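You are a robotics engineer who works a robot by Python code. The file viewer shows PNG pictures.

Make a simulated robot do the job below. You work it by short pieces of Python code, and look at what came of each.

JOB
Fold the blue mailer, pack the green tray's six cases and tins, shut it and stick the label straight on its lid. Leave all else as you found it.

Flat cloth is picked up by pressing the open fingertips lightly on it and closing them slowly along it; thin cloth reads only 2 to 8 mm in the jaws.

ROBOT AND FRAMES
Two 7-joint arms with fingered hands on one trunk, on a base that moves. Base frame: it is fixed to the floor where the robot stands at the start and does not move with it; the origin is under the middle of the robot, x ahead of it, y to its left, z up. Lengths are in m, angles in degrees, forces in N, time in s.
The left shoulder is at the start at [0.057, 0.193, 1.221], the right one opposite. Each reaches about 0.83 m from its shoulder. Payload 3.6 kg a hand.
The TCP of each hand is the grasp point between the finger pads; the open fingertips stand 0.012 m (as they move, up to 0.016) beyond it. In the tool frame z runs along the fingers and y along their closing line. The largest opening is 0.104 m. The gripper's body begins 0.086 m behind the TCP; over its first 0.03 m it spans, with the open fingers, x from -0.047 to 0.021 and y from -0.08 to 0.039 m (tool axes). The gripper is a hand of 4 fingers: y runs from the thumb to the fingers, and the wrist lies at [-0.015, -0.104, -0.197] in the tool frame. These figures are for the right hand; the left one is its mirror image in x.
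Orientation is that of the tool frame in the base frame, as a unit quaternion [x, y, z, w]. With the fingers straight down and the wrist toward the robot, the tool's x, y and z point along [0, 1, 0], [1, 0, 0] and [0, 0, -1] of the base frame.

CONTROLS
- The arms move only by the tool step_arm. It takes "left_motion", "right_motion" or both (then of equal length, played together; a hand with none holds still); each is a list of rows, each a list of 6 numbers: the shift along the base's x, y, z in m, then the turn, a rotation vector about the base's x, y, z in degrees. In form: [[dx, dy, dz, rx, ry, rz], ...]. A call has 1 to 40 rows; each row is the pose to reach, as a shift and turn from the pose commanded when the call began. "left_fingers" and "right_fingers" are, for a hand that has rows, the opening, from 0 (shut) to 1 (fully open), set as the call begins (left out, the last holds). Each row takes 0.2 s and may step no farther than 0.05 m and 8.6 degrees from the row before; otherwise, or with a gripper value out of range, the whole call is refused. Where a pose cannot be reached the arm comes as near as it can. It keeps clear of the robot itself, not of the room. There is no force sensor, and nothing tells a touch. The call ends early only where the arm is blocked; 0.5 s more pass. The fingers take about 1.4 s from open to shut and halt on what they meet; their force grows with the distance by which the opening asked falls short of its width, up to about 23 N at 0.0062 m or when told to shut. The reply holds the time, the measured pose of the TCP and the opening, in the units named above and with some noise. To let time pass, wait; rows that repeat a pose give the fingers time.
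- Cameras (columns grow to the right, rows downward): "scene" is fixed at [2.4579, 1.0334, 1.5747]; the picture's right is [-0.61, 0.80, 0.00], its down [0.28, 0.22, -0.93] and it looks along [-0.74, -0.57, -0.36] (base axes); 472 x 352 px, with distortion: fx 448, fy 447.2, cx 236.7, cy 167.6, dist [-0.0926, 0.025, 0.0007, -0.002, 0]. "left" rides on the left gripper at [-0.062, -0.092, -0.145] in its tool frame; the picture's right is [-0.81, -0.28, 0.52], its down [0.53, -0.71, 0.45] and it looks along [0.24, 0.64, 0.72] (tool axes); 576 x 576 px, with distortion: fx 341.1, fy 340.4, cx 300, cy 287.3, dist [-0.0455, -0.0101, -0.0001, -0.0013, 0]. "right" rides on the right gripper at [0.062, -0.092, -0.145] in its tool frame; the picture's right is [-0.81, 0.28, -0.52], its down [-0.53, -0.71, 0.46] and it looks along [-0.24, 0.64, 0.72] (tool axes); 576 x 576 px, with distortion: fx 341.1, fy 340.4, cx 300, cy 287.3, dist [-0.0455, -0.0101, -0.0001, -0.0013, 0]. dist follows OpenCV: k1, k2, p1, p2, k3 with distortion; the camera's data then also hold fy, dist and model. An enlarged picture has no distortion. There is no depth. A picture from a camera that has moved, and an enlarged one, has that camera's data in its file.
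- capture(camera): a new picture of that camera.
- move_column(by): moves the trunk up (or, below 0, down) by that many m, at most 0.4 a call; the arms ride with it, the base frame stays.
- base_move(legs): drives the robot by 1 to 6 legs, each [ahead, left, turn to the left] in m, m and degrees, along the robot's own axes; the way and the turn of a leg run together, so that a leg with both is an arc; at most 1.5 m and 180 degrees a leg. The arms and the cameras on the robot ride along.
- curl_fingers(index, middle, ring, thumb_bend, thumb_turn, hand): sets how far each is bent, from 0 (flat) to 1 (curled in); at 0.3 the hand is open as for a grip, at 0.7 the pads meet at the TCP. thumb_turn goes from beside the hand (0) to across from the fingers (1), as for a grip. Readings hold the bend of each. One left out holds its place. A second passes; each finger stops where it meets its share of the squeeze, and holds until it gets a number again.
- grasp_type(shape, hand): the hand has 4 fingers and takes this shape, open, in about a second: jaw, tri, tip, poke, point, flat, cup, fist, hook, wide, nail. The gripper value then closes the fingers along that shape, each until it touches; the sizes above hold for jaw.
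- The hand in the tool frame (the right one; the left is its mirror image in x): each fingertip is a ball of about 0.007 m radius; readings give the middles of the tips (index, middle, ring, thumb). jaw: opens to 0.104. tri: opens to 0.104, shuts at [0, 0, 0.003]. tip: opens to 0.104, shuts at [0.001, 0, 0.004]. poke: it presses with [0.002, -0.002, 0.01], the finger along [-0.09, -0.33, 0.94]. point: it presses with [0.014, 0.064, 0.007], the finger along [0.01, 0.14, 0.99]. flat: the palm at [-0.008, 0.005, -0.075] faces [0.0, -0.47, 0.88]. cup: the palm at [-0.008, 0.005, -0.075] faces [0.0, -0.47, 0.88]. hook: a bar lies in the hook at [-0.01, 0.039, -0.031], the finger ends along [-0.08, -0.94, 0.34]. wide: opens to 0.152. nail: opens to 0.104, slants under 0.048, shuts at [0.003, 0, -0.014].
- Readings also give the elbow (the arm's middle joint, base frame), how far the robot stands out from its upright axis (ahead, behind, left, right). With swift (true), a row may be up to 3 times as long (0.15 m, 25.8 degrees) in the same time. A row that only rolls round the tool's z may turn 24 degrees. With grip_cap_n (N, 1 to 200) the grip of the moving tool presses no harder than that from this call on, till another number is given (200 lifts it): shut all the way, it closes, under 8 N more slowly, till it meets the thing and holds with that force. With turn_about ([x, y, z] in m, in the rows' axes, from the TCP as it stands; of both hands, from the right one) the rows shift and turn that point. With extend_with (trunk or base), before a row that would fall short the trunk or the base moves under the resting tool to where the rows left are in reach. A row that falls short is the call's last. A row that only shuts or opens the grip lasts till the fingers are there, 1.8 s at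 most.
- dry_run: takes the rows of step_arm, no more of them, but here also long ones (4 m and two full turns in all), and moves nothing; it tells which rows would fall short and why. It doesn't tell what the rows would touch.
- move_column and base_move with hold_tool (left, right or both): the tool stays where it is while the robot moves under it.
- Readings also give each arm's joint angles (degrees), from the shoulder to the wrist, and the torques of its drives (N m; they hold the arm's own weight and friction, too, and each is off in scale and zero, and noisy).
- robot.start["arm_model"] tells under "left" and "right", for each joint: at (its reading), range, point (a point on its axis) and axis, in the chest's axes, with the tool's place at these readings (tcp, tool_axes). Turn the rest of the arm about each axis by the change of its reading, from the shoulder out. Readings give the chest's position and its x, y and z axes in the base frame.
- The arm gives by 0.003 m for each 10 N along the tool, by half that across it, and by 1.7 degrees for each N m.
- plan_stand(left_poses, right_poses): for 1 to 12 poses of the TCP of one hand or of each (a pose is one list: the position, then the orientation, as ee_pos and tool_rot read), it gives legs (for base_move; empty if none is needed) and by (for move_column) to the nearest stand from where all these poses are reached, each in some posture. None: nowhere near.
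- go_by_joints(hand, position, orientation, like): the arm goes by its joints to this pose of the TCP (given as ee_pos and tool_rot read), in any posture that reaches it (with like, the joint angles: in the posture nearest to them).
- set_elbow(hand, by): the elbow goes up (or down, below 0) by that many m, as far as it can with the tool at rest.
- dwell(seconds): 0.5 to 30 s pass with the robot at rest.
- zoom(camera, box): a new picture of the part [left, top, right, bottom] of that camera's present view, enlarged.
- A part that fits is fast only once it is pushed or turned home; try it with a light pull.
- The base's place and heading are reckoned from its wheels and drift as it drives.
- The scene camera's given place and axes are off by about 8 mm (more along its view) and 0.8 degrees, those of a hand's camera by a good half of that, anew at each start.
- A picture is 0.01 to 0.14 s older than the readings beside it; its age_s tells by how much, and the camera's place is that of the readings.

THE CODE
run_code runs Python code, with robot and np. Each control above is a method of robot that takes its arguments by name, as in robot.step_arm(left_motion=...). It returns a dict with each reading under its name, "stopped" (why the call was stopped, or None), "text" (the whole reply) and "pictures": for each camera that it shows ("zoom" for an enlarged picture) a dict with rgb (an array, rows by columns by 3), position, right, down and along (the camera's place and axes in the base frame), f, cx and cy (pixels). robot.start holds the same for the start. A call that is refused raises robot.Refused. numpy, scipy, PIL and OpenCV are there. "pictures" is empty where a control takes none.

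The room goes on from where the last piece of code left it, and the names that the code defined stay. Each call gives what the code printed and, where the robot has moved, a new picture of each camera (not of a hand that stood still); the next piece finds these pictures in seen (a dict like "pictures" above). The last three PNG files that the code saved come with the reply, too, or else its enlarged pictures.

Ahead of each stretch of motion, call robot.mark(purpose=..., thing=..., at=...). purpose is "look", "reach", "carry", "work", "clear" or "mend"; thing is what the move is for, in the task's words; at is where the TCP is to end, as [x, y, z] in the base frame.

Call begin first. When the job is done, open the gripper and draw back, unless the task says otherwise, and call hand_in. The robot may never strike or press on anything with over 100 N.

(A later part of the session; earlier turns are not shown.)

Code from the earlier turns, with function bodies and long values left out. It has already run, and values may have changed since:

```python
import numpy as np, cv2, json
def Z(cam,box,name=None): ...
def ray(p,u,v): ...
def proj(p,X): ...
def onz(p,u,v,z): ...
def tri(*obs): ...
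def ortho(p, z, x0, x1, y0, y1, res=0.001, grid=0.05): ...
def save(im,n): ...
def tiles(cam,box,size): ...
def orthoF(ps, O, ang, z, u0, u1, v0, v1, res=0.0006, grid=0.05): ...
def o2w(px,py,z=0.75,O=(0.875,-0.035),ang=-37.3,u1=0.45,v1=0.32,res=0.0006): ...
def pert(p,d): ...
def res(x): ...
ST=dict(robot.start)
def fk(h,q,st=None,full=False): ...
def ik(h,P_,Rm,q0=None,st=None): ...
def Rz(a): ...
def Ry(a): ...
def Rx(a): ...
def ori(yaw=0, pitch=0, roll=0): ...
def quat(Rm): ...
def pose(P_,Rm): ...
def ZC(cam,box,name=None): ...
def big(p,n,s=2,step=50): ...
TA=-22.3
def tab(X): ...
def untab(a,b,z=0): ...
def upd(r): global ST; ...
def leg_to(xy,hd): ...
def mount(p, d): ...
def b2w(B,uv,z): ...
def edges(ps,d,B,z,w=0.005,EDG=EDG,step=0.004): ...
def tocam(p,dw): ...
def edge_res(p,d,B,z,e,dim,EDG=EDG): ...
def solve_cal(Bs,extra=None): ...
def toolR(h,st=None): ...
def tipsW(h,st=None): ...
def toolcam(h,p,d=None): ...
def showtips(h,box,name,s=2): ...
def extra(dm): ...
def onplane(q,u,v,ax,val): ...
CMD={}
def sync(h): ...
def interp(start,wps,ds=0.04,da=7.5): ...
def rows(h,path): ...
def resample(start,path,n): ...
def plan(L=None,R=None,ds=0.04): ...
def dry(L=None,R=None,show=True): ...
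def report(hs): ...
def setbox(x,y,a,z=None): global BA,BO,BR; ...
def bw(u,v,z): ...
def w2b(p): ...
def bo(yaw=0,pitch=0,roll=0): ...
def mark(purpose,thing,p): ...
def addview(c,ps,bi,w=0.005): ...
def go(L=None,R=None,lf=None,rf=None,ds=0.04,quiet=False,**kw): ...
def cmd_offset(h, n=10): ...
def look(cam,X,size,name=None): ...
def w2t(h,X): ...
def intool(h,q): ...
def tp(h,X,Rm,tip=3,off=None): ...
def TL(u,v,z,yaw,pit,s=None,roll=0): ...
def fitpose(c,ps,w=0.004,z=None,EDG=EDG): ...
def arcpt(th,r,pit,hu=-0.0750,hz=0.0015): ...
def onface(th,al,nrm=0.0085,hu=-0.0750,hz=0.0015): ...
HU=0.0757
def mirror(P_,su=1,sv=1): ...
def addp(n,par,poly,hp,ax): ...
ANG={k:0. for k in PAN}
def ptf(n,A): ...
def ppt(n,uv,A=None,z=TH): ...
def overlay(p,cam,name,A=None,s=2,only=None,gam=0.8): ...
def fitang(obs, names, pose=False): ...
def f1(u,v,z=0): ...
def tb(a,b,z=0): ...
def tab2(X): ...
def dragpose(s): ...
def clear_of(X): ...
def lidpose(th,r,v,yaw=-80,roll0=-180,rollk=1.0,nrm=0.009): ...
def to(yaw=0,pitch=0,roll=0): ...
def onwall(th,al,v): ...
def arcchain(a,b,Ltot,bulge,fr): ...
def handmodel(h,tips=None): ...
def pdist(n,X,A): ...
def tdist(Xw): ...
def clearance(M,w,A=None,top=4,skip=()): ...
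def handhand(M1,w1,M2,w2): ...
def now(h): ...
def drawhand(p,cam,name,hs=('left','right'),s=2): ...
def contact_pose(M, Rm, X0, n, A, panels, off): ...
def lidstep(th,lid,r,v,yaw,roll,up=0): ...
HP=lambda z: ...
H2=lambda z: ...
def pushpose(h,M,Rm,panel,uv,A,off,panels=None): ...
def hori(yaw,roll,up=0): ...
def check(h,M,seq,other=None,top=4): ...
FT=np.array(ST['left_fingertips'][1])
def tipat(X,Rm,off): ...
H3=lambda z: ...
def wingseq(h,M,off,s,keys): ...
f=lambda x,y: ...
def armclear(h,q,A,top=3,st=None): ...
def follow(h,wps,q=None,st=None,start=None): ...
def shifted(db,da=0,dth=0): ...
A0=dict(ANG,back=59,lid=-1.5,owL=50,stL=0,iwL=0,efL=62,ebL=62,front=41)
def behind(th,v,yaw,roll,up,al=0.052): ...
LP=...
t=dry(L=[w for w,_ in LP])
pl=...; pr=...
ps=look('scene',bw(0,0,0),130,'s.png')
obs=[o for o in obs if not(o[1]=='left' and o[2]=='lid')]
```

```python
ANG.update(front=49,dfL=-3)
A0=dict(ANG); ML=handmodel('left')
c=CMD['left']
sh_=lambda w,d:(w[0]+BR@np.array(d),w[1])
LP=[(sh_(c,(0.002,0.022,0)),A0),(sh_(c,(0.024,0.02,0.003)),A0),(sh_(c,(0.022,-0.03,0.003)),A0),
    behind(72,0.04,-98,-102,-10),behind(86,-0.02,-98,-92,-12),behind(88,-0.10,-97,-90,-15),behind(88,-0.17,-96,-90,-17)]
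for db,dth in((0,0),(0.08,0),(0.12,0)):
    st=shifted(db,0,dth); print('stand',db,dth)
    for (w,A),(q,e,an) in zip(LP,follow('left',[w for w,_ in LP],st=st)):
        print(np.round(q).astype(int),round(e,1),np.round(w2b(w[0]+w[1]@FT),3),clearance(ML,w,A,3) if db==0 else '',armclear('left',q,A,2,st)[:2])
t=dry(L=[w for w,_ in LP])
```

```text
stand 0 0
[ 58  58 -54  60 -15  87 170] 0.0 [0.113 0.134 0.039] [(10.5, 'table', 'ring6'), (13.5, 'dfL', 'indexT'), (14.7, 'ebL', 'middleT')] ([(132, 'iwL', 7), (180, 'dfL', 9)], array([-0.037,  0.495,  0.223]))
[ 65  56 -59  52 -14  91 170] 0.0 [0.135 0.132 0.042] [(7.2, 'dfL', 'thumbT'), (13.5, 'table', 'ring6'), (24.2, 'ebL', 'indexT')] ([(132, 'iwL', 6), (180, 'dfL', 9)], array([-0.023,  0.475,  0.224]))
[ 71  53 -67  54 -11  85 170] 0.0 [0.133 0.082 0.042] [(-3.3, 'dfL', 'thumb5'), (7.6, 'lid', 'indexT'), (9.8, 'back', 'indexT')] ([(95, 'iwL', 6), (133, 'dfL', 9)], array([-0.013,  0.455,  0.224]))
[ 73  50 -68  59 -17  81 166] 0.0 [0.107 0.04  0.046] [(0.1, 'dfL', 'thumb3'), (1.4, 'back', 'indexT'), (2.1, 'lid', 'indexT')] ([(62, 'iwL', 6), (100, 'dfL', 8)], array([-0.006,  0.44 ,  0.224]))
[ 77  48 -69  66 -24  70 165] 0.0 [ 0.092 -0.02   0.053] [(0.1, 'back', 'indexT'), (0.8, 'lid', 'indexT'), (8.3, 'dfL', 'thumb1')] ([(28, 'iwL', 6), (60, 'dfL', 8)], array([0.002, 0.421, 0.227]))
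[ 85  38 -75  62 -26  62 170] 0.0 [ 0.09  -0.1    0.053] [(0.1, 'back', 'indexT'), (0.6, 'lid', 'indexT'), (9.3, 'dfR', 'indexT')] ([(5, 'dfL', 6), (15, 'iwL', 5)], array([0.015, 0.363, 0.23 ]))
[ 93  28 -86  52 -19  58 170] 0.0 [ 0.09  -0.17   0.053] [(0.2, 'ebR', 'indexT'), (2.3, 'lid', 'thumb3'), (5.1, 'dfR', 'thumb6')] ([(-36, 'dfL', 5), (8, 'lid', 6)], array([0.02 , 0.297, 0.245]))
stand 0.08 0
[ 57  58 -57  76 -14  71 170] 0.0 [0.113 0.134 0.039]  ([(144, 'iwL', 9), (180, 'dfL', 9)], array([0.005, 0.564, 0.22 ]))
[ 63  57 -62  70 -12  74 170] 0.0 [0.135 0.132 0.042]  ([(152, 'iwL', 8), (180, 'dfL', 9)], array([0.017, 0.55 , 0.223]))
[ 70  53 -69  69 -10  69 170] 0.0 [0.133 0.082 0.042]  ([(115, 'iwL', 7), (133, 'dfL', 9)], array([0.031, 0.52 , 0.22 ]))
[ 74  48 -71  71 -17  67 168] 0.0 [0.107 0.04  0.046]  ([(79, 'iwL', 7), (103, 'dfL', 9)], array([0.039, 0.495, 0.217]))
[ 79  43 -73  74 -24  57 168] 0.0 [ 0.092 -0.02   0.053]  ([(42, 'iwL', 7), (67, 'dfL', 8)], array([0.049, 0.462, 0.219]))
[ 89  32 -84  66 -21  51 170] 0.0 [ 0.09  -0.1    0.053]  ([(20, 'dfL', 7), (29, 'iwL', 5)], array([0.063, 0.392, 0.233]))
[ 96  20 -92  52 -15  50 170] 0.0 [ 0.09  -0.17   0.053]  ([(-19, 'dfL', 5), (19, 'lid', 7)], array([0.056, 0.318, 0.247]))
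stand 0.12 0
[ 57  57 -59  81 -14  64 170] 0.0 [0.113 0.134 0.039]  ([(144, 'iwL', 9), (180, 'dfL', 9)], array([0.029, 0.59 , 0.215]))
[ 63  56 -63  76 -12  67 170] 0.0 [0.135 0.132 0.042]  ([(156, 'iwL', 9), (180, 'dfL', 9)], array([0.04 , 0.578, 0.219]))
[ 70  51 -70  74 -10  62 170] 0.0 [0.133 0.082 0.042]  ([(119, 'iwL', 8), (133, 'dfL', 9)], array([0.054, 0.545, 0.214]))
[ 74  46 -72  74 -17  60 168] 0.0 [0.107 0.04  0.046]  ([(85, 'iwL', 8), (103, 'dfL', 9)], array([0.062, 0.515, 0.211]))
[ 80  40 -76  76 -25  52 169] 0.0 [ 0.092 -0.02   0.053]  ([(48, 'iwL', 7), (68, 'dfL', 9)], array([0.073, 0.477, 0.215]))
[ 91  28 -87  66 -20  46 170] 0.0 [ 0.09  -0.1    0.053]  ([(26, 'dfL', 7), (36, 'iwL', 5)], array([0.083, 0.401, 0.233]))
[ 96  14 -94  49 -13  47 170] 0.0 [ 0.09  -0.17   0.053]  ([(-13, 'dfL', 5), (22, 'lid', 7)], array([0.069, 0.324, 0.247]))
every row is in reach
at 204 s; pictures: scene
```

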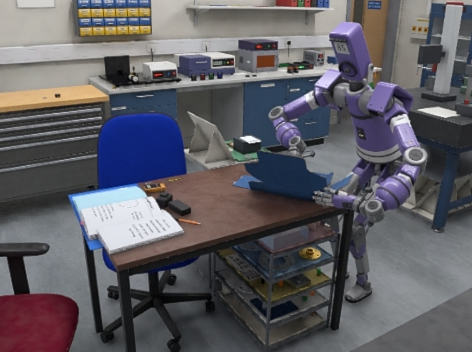

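```python
LP[1]=(sh_(c,(0.028,0.016,0.003)),A0); LP[2]=(sh_(c,(0.028,-0.025,0.003)),A0)
mark('mend','blue mailer back wall',LP[2][0][0])
r=go(L=[w for w,_ in LP[:3]],quiet=True)
mark('work','blue mailer back wall',LP[5][0][0])
r=go(L=[w+(0.025,) for w,_ in LP[3:6]])
ANG.update(back=88,lid=-1,dfL=0)
pr=robot.capture(camera='right')['pictures']['right']
overlay(pr,'right','r.png')
ps=look('scene',bw(0.05,0.05,0.1),150,'s.png')
```

```text
left t 207.8 box [ 0.0336 -0.0129  0.0857] err mm [0.4 0.1 0.3] deg [-0.   0.   0.1] open 0.0001 bend [0.0, 0.0, 0.01, 0.7, 0.0]
   q [81.9, 38.0, -68.5, 62.6, -31.9, 63.3, 173.1] tau [13.21, 3.45, 5.42, 2.64, 0.76, 0.23, -0.13]
   tips [[-0.0125, 0.1001, -0.0298], [0.0111, 0.1054, -0.0197], [0.0328, 0.0973, -0.0241], [-0.0399, 0.0572, -0.0476]]
at 208 s; pictures: scene, left, r.png, s.png
```

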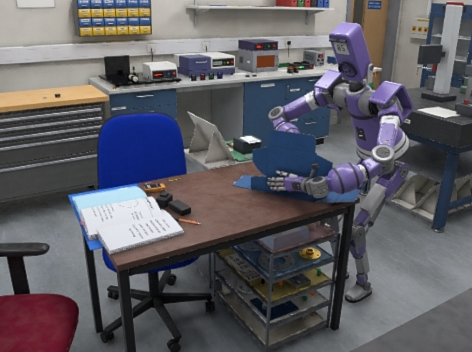

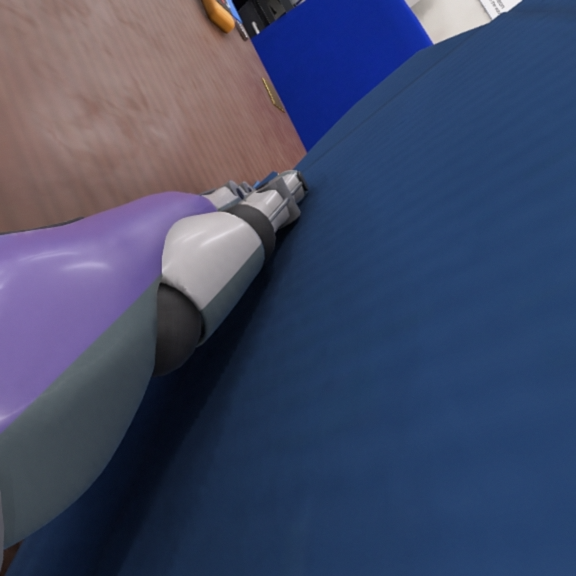

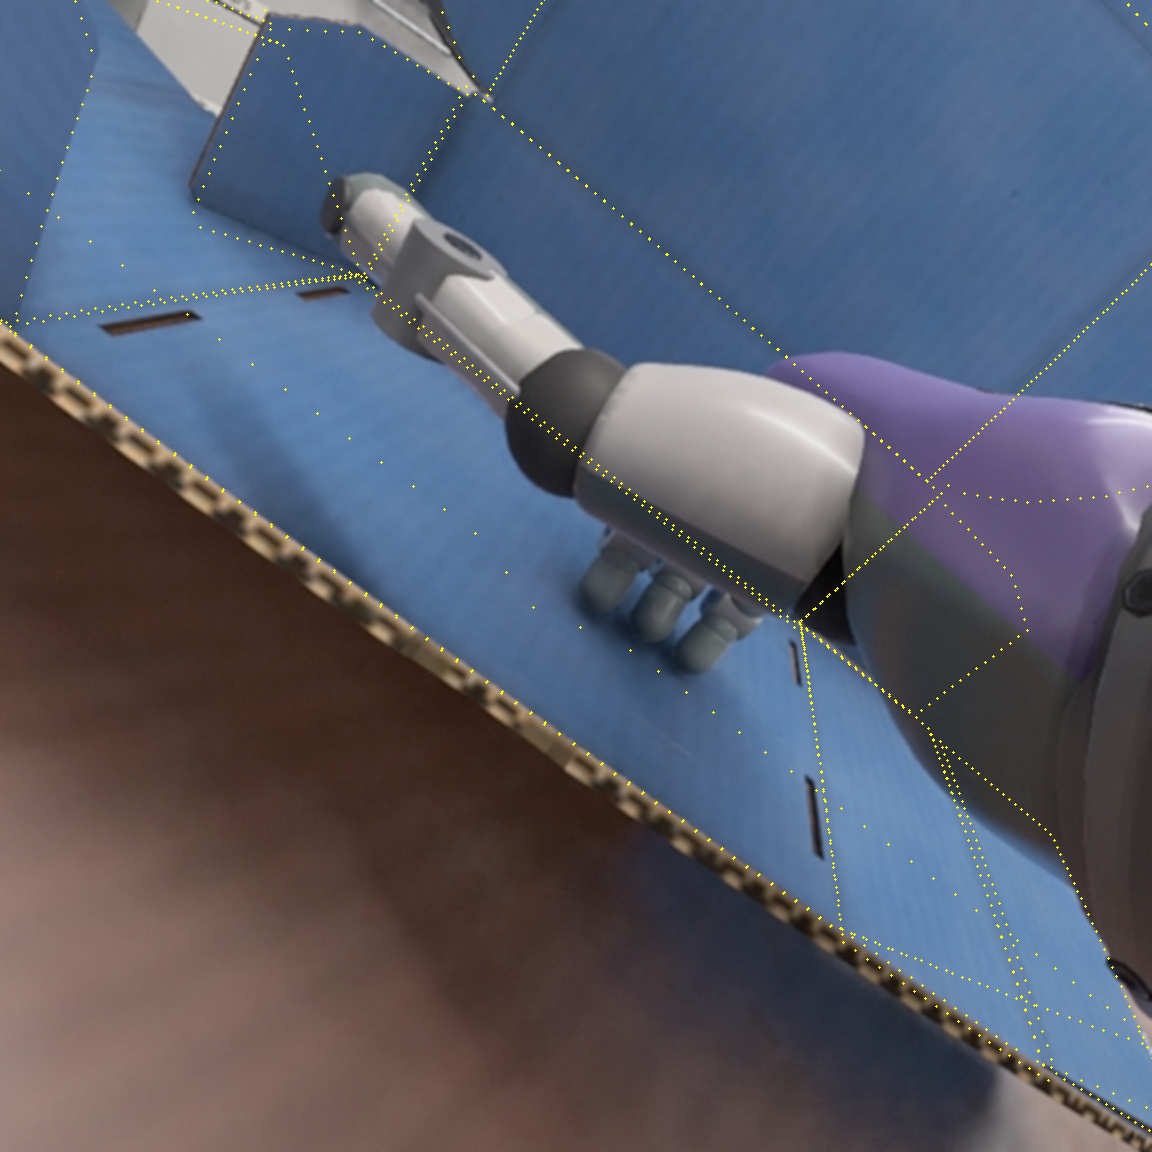

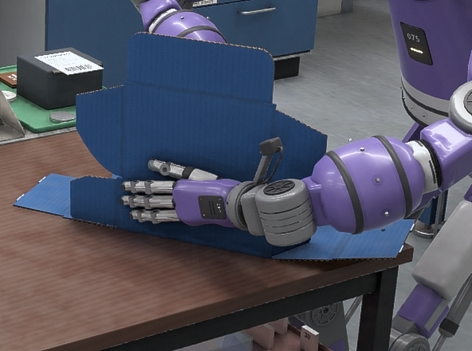

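```python
A0=dict(ANG,owL=20)
w,A=behind(87,-0.172,-96,-90,-16,al=0.05)
print(np.round(w2b(w[0]+w[1]@FT),3),clearance(ML,w,A,4))
t=dry(L=[w])
if t.startswith('every'):
    mark('work','blue mailer back right ear',w[0])
    r=go(L=[w+(0.02,)])
    pr=robot.capture(camera='right')['pictures']['right']
    overlay(pr,'right','r.png')
    ps=look('scene',bw(0.05,0.0,0.1),150,'s.png')
```

```text
[ 0.091 -0.172  0.051] [(0.1, 'ebR', 'indexT'), (2.0, 'lid', 'thumb3'), (4.8, 'dfR', 'thumb6'), (17.2, 'back', 'thumb0')]
every row is in reach
left t 209.0 box [ 0.0347 -0.0866  0.0849] err mm [ 1.8 -0.   0.4] deg [-0.1  0.2 -0.3] open 0.0962 bend [0.01, 0.0, 0.01, 0.7, 0.0]
   q [89.0, 25.9, -75.7, 49.2, -28.5, 62.0, 172.7] tau [14.51, 2.1, 5.18, 2.28, 0.71, 0.09, -0.1]
   tips [[-0.0112, 0.0957, -0.0227], [0.0111, 0.1054, -0.0197], [0.0328, 0.0973, -0.0241], [-0.0399, 0.0572, -0.0476]]
at 209 s; pictures: scene, left, r.png, s.png
```

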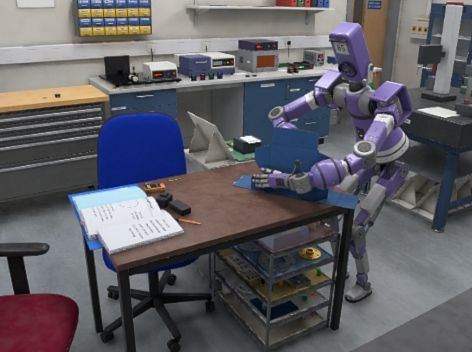

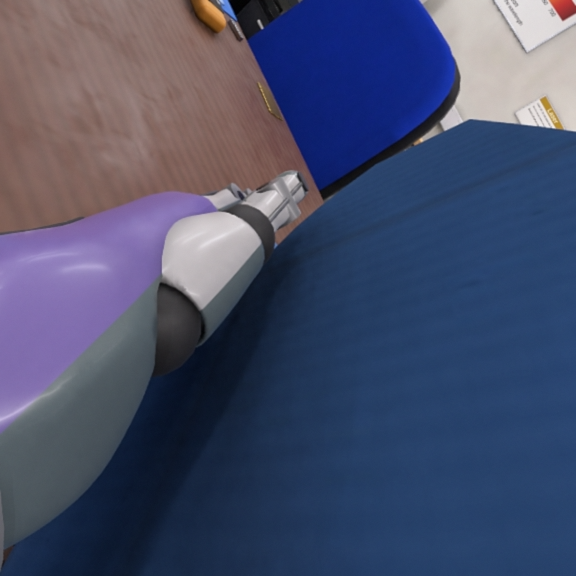

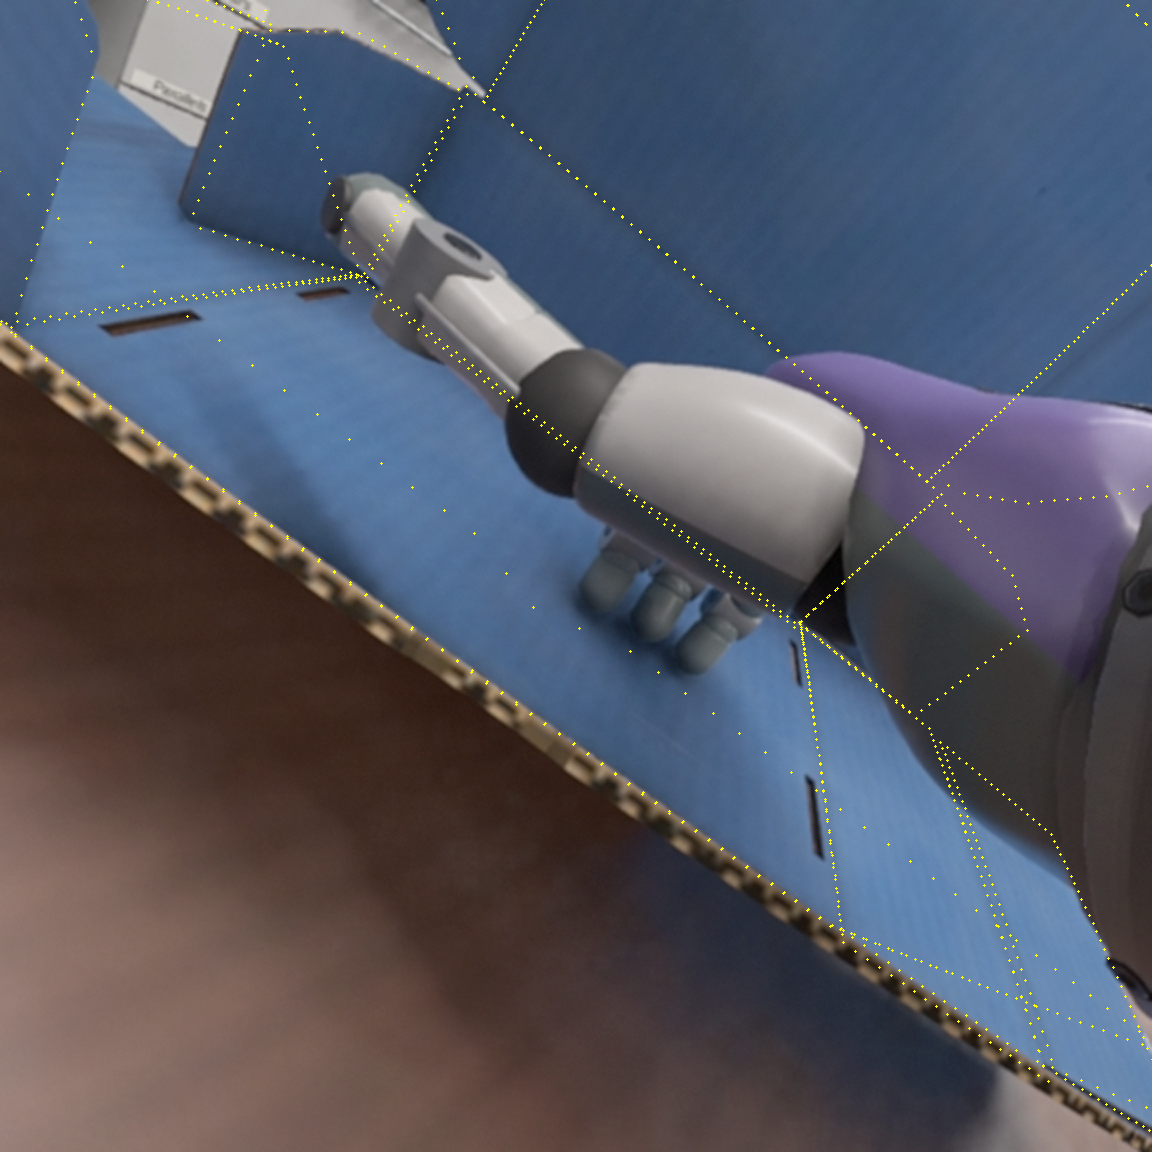

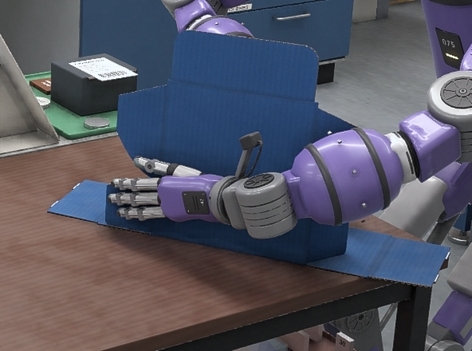

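```python
mark('work','blue mailer back right ear',CMD['left'][0])
r=upd(robot.curl_fingers(middle=0.6,ring=0.6,hand='left'))
report(['left']); print(np.round(w2b(tipsW('left')),3))
pr=robot.capture(camera='right')['pictures']['right']
overlay(pr,'right','r.png')
ps=look('scene',bw(0.05,-0.1,0.06),80,'s.png')
```

```text
left t 210.3 box [ 0.0352 -0.0867  0.085 ] err mm [ 2.3 -0.2  0.5] deg [-0.2 -0.  -0. ] open 0.0387 bend [0.01, 0.25, 0.25, 0.33, 0.06]
   q [88.9, 26.0, -75.5, 49.4, -28.5, 61.8, 172.4] tau [13.98, 1.47, 4.82, 1.88, 0.72, 0.76, -0.05]
   tips [[-0.0112, 0.0957, -0.0227], [0.0129, 0.066, 0.0084], [0.0365, 0.0665, -0.002], [-0.0417, 0.0565, -0.047]]
[[ 0.092 -0.167  0.076]
 [ 0.053 -0.145  0.056]
 [ 0.063 -0.136  0.034]
 [ 0.099 -0.132  0.118]]
at 213 s; pictures: scene, left, r.png, s.png
```

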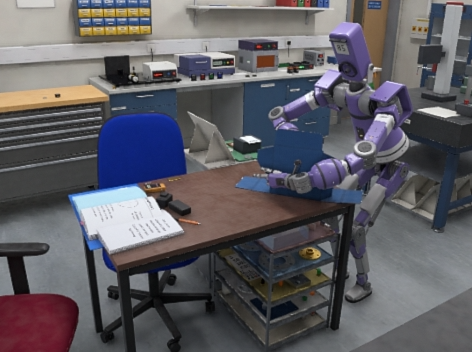

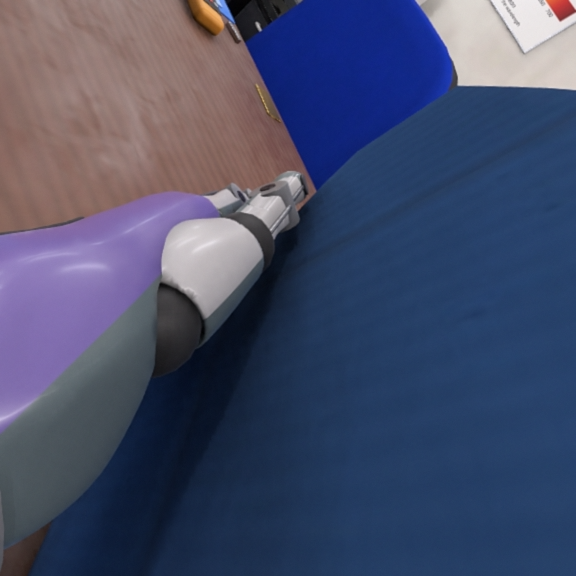

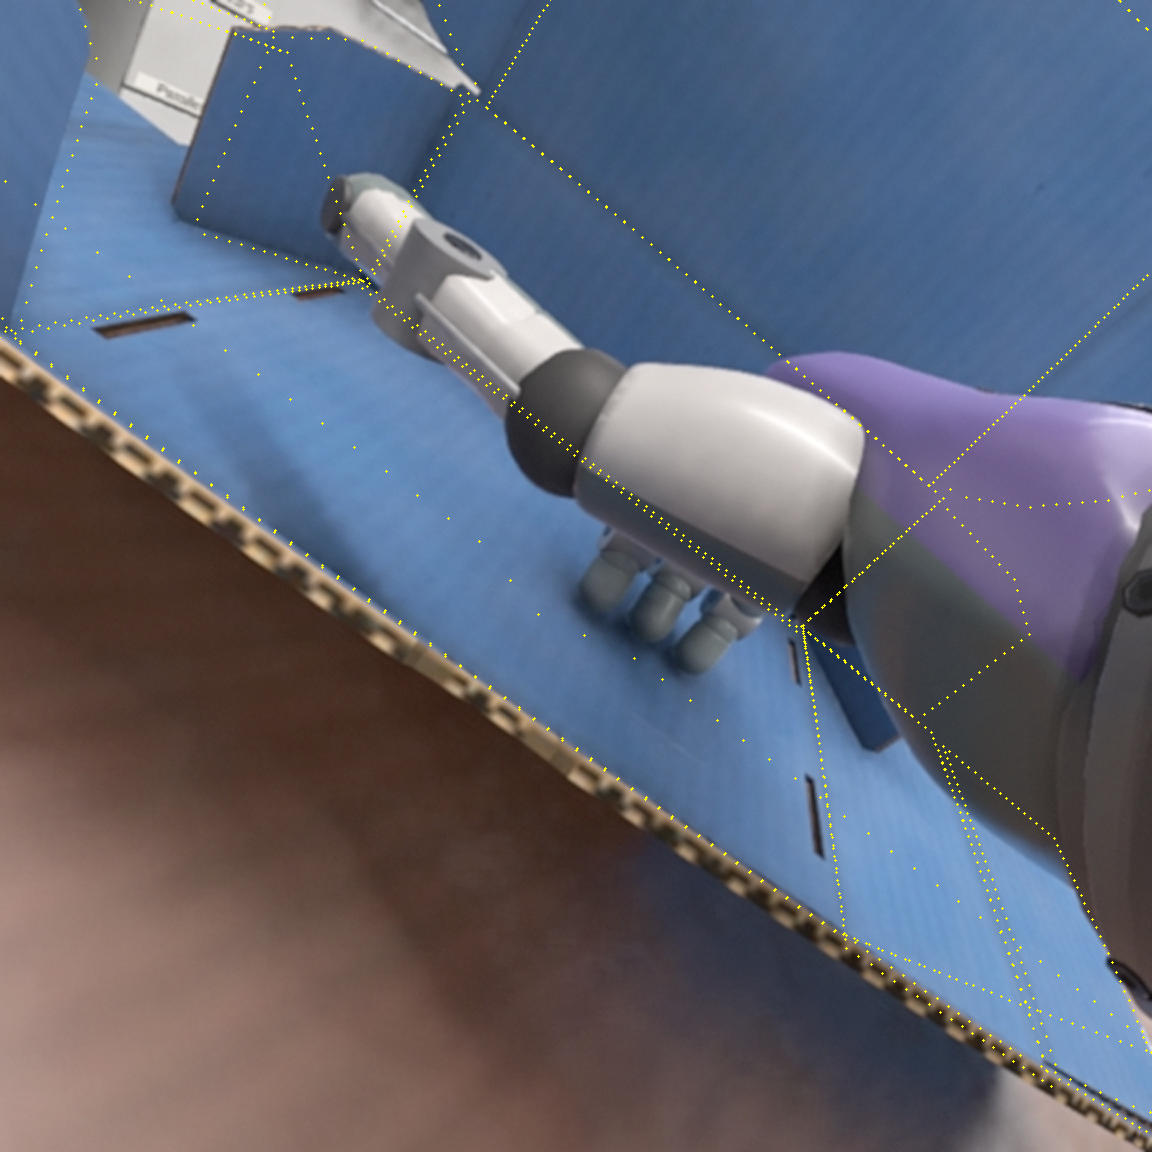

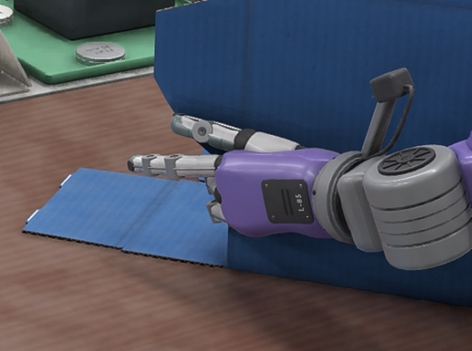

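```python
r=robot.capture(camera='right'); print([k for k in r if k!='pictures'][:30]); 
if 'left_bend' in r: upd(r); report(['left']); print(np.round(w2b(tipsW('left')),3))
pr=r['pictures']['right']
overlay(pr,'right','r.png',A=dict(ANG,ebR=70))
ps=look('scene',bw(0.05,-0.1,0.06),60,'s.png')
```

```text
['stopped', 'text', 'taken']
at 213 s; pictures: r.png, s.png
```

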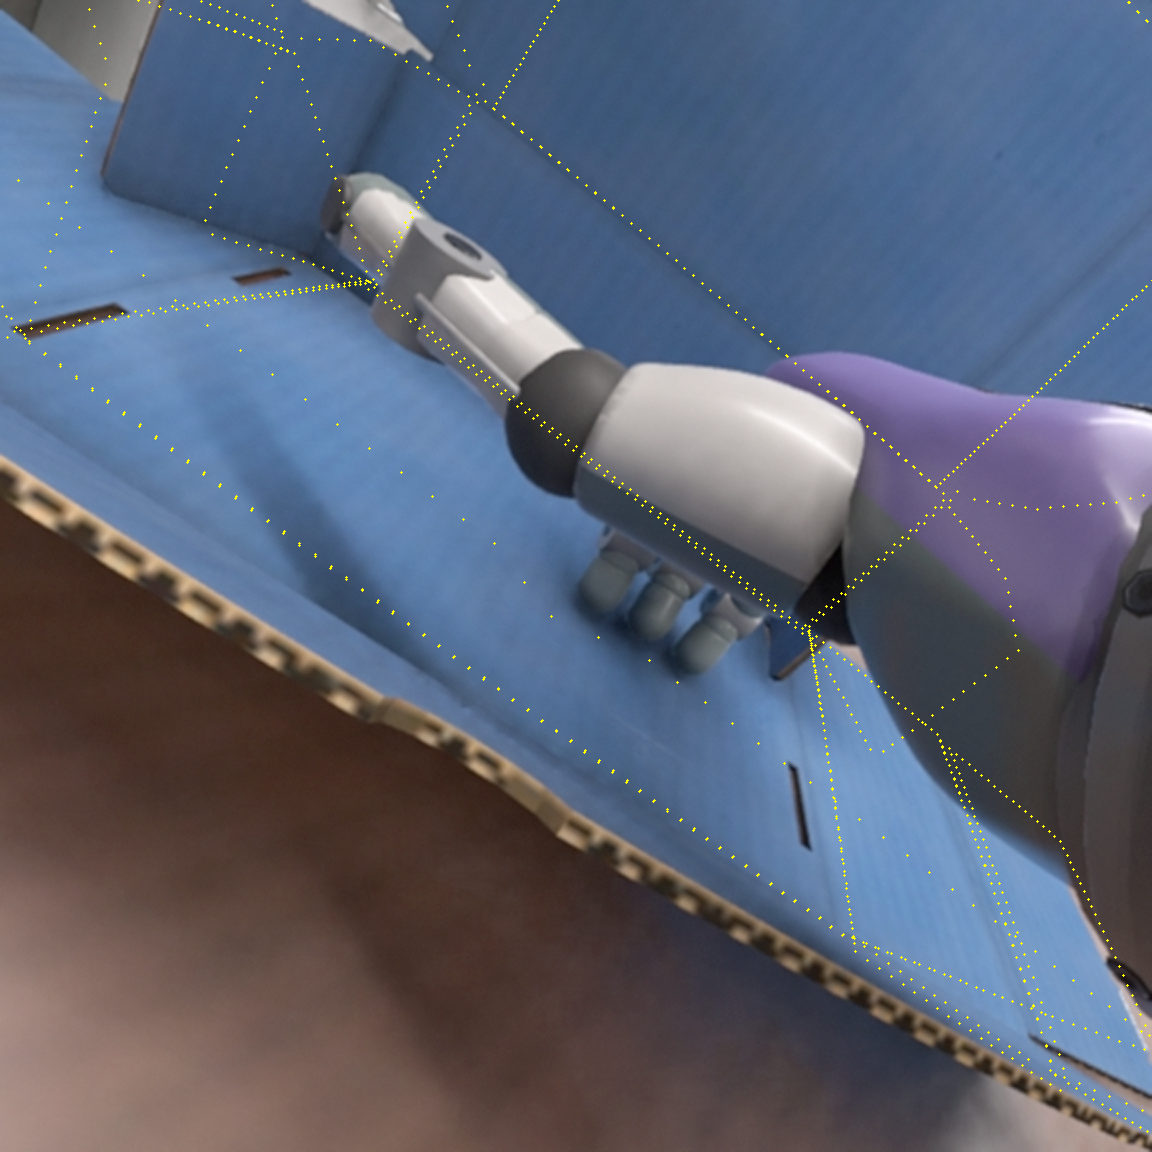

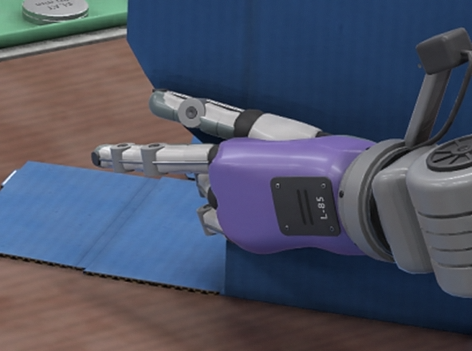

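```python
obs=[(pr,'right','base',(-0.0406,0.112),f(70,321)),(pr,'right','base',(0.0406,0.112),f(262,276)),(pr,'right','base',(-0.0406,-0.112),f(800,806)),
(pr,'right','lid',(0.157,0.1075),f(432,60)),(pr,'right','ebL',(0.081,0.186),f(104,180)),(pr,'right','ebR',(0.081,-0.186),f(776,679)),(pr,'right','front',(-0.148,0),f(470,750))]
ANG.update(ebR=85,owL=8)
fitang(obs,['back','front','ebL','ebR'],pose=True)
print(tab2(BO),BA-TA)
ps=look('scene',bw(0.05,0.0,0.1),150)
ANG.update(lid=15,dfL=45)
overlay(pr,'right','r.png');overlay(ps,'scene','s.png')
print(np.round(w2b(tipsW('left')),3),np.round(w2b(tipsW('right')),3))
print(robot.dry_run(left_motion=[[0,0,0.001,0,0,0]])['text'])
```

```text
{'back': np.float64(88.0), 'front': np.float64(39.3), 'ebL': np.float64(56.5), 'ebR': np.float64(99.3)} [-9.5 11.6  5.3] res [ 0.5 -1.2  0.3 -0.5  1.5  0.5 -1.4  1.3 -0.8  0.5  0.7 -0.9 -0.1 -0.1]
[0.1936 0.4297 0.    ] 40.44426253827397
[[ 0.085 -0.187  0.076]
 [ 0.047 -0.162  0.056]
 [ 0.059 -0.153  0.034]
 [ 0.095 -0.153  0.118]] [[-0.014 -0.032  0.01 ]
 [-0.014 -0.05   0.01 ]
 [-0.015 -0.067  0.01 ]
 [-0.053  0.056  0.065]]
every row is in reach
left fingertips at the last pose, as now bent (base frame): [[0.919, -0.043, 0.816], [0.846, 0.009, 0.81], [0.856, 0.01, 0.791], [0.916, -0.008, 0.858]]
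at 213 s; pictures: scene, r.png, s.png
```

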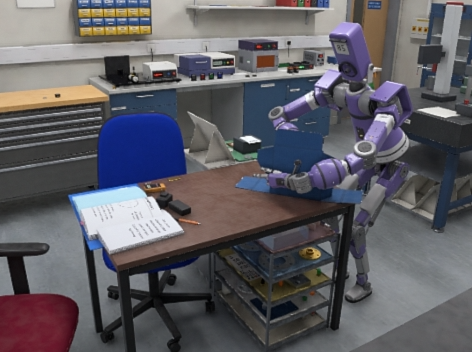

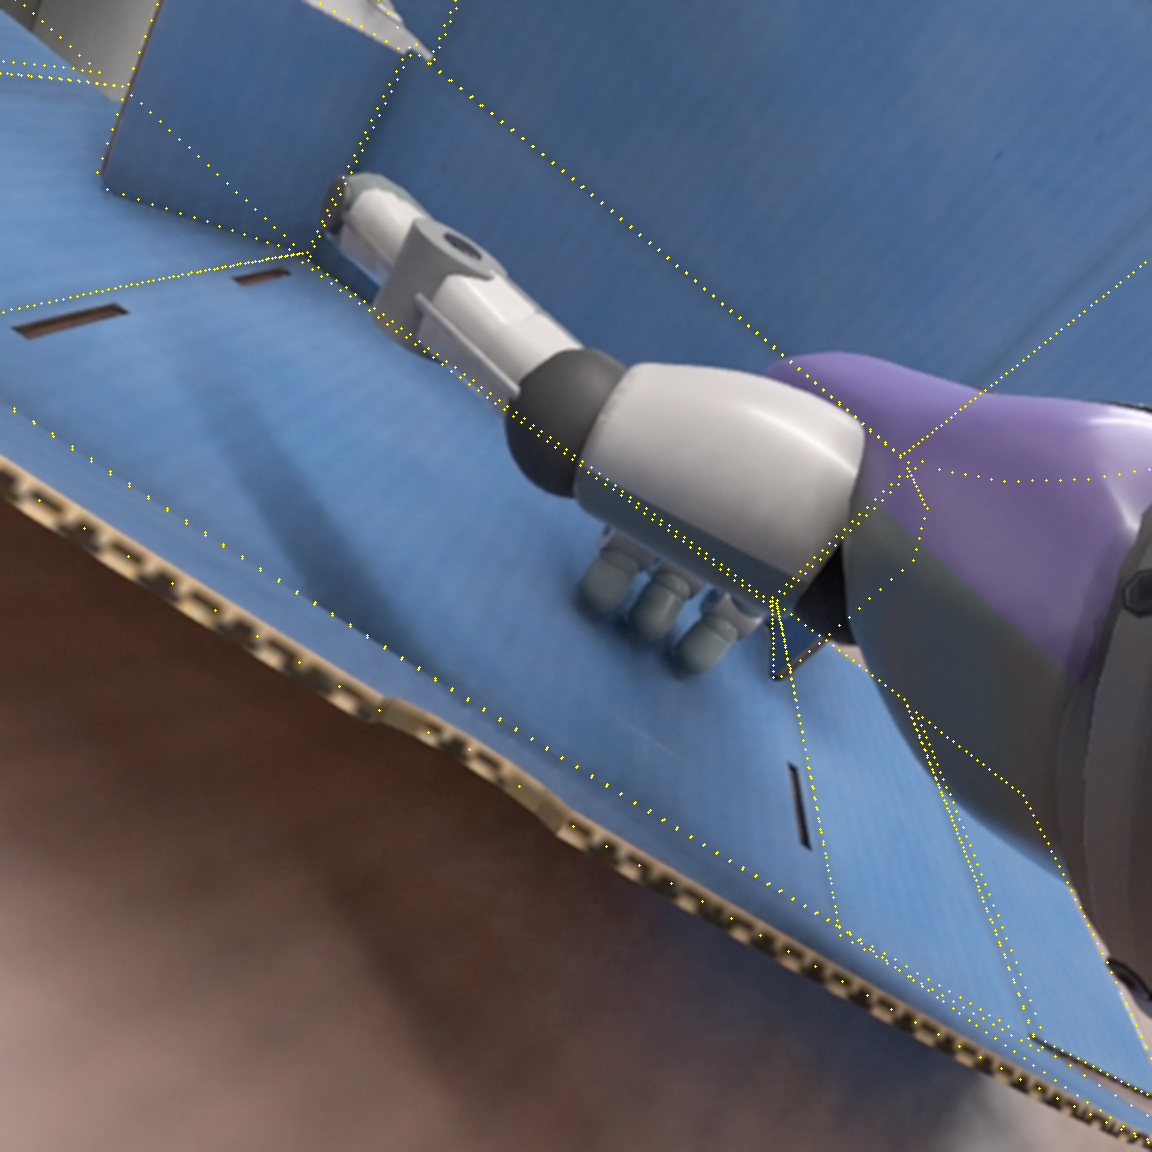

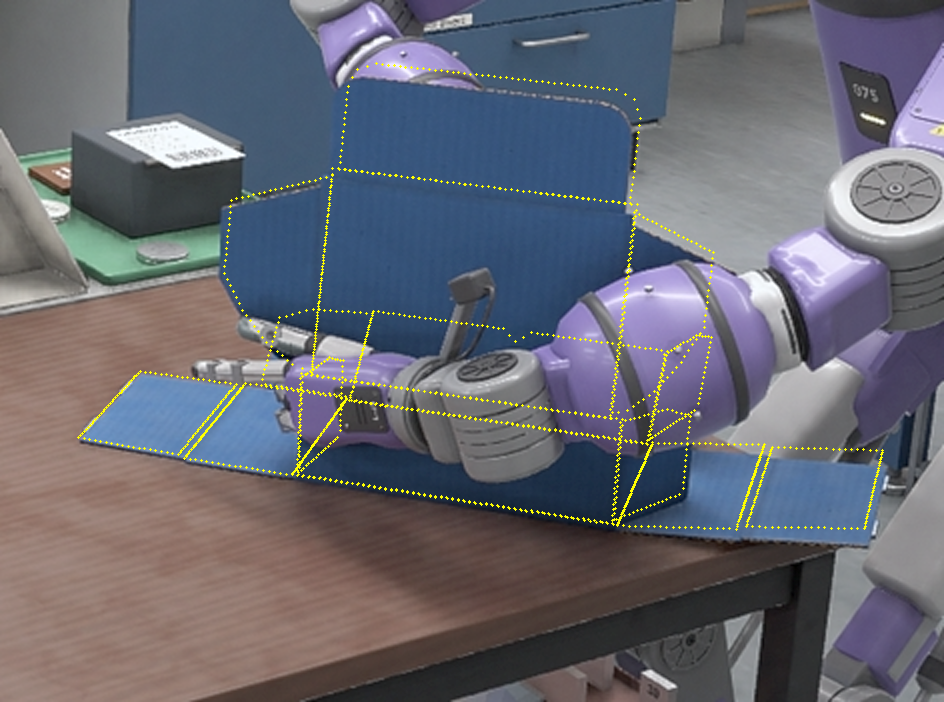

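```python
A0=dict(ANG,lid=0,dfL=22,ebR=52,owL=20,front=40)
ML=handmodel('left',[[-0.0107,0.0936,-0.0217],[0.0108,0.1076,-0.0209],[0.0328,0.0973,-0.0241],[-0.0416,0.0568,-0.0462]])
def behind(th,v,yaw,roll,up,al=0.052):
    A=dict(A0,back=th,lid=0)
    return pushpose('left',ML,hori(yaw,roll,up),'back',(HU+al,v),A,FT,['back','lid']),A
LP=[behind(85,-0.11,-100,-92,-15),behind(72,-0.05,-100,-102,-12),behind(64,-0.01,-101,-110,-11),behind(88,-0.09,-98,-90,-15)]
for (w,A),(q,e,an) in zip(LP,follow('left',[w for w,_ in LP])):
    print(np.round(q).astype(int),round(e,1),np.round(w2b(w[0]+w[1]@FT),3),clearance(ML,w,A,4),armclear('left',q,A,2)[:2])
t=dry(L=[w for w,_ in LP])
# right hand: candidate hold poses
def rshape(ci=0.14,bt=0.1):
    tab_={0:(0.0936,-0.0217),0.15:(0.079,-0.006),0.3:(0.059,0.003)}
    k=sorted(tab_); yi=np.interp(ci,k,[tab_[a][0] for a in k]); zi=np.interp(ci,k,[tab_[a][1] for a in k])
    return [[0.009,yi,zi],[-0.011,0.1065,-0.0205],[-0.0328,0.0973,-0.0241],[0,np.interp(bt,[0,0.15,0.3],[-0.098,-0.083,-0.059]),np.interp(bt,[0,0.15,0.3],[-0.028,-0.010,0.002])]]
FM=np.array([-0.011,0.1065,-0.0205])
MRp=handmodel('right',rshape())
AH=dict(A0,back=89,front=88)
for yaw in(-5,-12):
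  for up in(-12,-17):
    Rm=hori(yaw,0,up); X=BO+BR@ppt('ebR',(0.153,-0.1153-0.036),AH,z=0.0015)[0]; fd=Rm@np.array([0,0.88,0.47])
    w=tipat(X+fd*0.016+np.array([0,0,0.0085]),Rm,FM)
    q,e,an=follow('right',[w])[0]
    print(yaw,up,np.round(q).astype(int),round(e,1),np.round(w2b(w[0]+np.array(rshape())@w[1].T),3).tolist(),clearance(MRp,w,AH,5),handhand(MRp,w,ML,LP[3][0]))
```

```text
[ 86  42 -80  67 -20  58 169] 0.0 [ 0.093 -0.11   0.052] [(0.1, 'back', 'indexT'), (2.0, 'lid', 'indexT'), (4.3, 'dfR', 'indexT'), (7.7, 'ebR', 'indexT')] ([(41, 'dfL', 5), (56, 'lid', 8)], array([0.061, 0.364, 0.238]))
[ 80  48 -77  66 -12  66 168] 0.0 [ 0.105 -0.05   0.047] [(0.1, 'back', 'indexT'), (2.3, 'lid', 'indexT'), (17.6, 'dfL', 'thumb0'), (19.6, 'table', 'ring7')] ([(57, 'dfL', 7), (59, 'iwL', 6)], array([0.053, 0.402, 0.231]))
[ 77  50 -77  63  -8  73 170] 0.0 [ 0.111 -0.01   0.042] [(0.1, 'back', 'indexT'), (1.2, 'lid', 'thumb3'), (4.0, 'dfL', 'thumb1'), (14.4, 'table', 'ring7')] ([(58, 'iwL', 6), (78, 'dfL', 7)], array([0.048, 0.42 , 0.229]))
[ 84  47 -79  74 -20  54 167] 0.0 [ 0.09  -0.09   0.053] [(0.1, 'back', 'indexT'), (1.9, 'lid', 'indexT'), (19.8, 'dfR', 'indexT'), (21.3, 'ebR', 'middleT')] ([(54, 'dfL', 6), (66, 'lid', 9)], array([0.06 , 0.392, 0.242]))
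every row is in reach
-5 -12 [ 92  48 -90 115  18 -41  60] 0.0 [[0.044, -0.117, 0.064], [0.064, -0.139, 0.084], [0.053, -0.16, 0.085], [-0.12, -0.112, 0.026]] [(-1.1, 'front', 'thumb2'), (1.1, 'efR', 'thumb2'), (3.3, 'ebR', 'middleT'), (10.1, 'dfR', 'middleT'), (19.2, 'back', 'middleT')] (42, 'index7', 'indexT')
-5 -17 [ 97  47 -92 115  27 -45  56] 0.0 [[0.042, -0.117, 0.065], [0.064, -0.139, 0.083], [0.052, -0.16, 0.085], [-0.125, -0.111, 0.042]] [(2.5, 'ebR', 'middleT'), (6.5, 'front', 'thumb2'), (8.5, 'efR', 'thumb3'), (11.2, 'dfR', 'middleT'), (19.3, 'back', 'middleT')] (42, 'index7', 'indexT')
-12 -12 [ 87  45 -86 117  12 -51  66] 0.0 [[0.047, -0.117, 0.064], [0.064, -0.141, 0.084], [0.05, -0.16, 0.085], [-0.115, -0.091, 0.026]] [(-5.1, 'front', 'thumb2'), (4.1, 'ebR', 'middle7'), (11.0, 'dfR', 'middleT'), (11.2, 'efR', 'thumb2'), (19.5, 'table', 'thumbT')] (39, 'index7', 'indexT')
-12 -17 [ 92  44 -87 117  21 -55  63] 0.0 [[0.045, -0.116, 0.065], [0.064, -0.141, 0.083], [0.05, -0.16, 0.085], [-0.12, -0.09, 0.042]] [(2.7, 'front', 'thumb3'), (3.6, 'ebR', 'middle7'), (12.1, 'dfR', 'middleT'), (15.6, 'efR', 'thumb3'), (21.0, 'back', 'middleT')] (40, 'index7', 'indexT')
at 213 s; pictures: scene
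```

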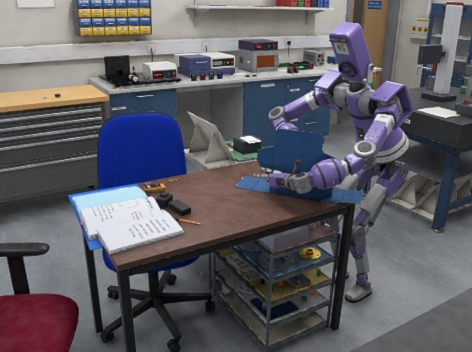

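```python
mark('clear','blue mailer back right ear',LP[0][0][0])
r=upd(robot.curl_fingers(middle=0.0,ring=0.0,hand='left')); print(ST['left_bend'],ST['left_fingertips'])
w2,A2=behind(63,-0.04,-103,-112,-12)
print(clearance(ML,w2,A2,4))
r=go(L=[LP[0][0]+(0.02,),w2+(0.02,)])
ANG.update(A2)
pr=robot.capture(camera='right')['pictures']['right']
overlay(pr,'right','r.png')
ps=look('scene',bw(0.05,0.0,0.1),150); overlay(ps,'scene','s.png')
```

```text
[0.01, 0.24, 0.19, 0.33, 0.14] [[-0.0112, 0.0957, -0.0227], [0.0127, 0.0677, 0.0065], [0.0352, 0.0744, -0.0071], [-0.0402, 0.0571, -0.0466]]
[(0.1, 'back', 'indexT'), (2.0, 'lid', 'indexT'), (12.4, 'dfL', 'thumb0'), (14.4, 'table', 'ring7')]
left t 216.3 box [0.0753 0.0479 0.0958] err mm [3.2 0.7 2.3] deg [ 0.1  0.1 -0.1] open 0.0385 bend [0.01, 0.0, 0.0, 0.7, 0.0]
   q [82.3, 45.3, -81.4, 57.1, -6.1, 74.9, 173.1] tau [12.48, 4.66, 5.6, 1.03, 0.94, 0.58, -0.08]
   tips [[-0.0112, 0.0957, -0.0227], [0.0107, 0.106, -0.0186], [0.0332, 0.0972, -0.0239], [-0.0402, 0.0571, -0.0466]]
at 216 s; pictures: scene, left, r.png, s.png
```

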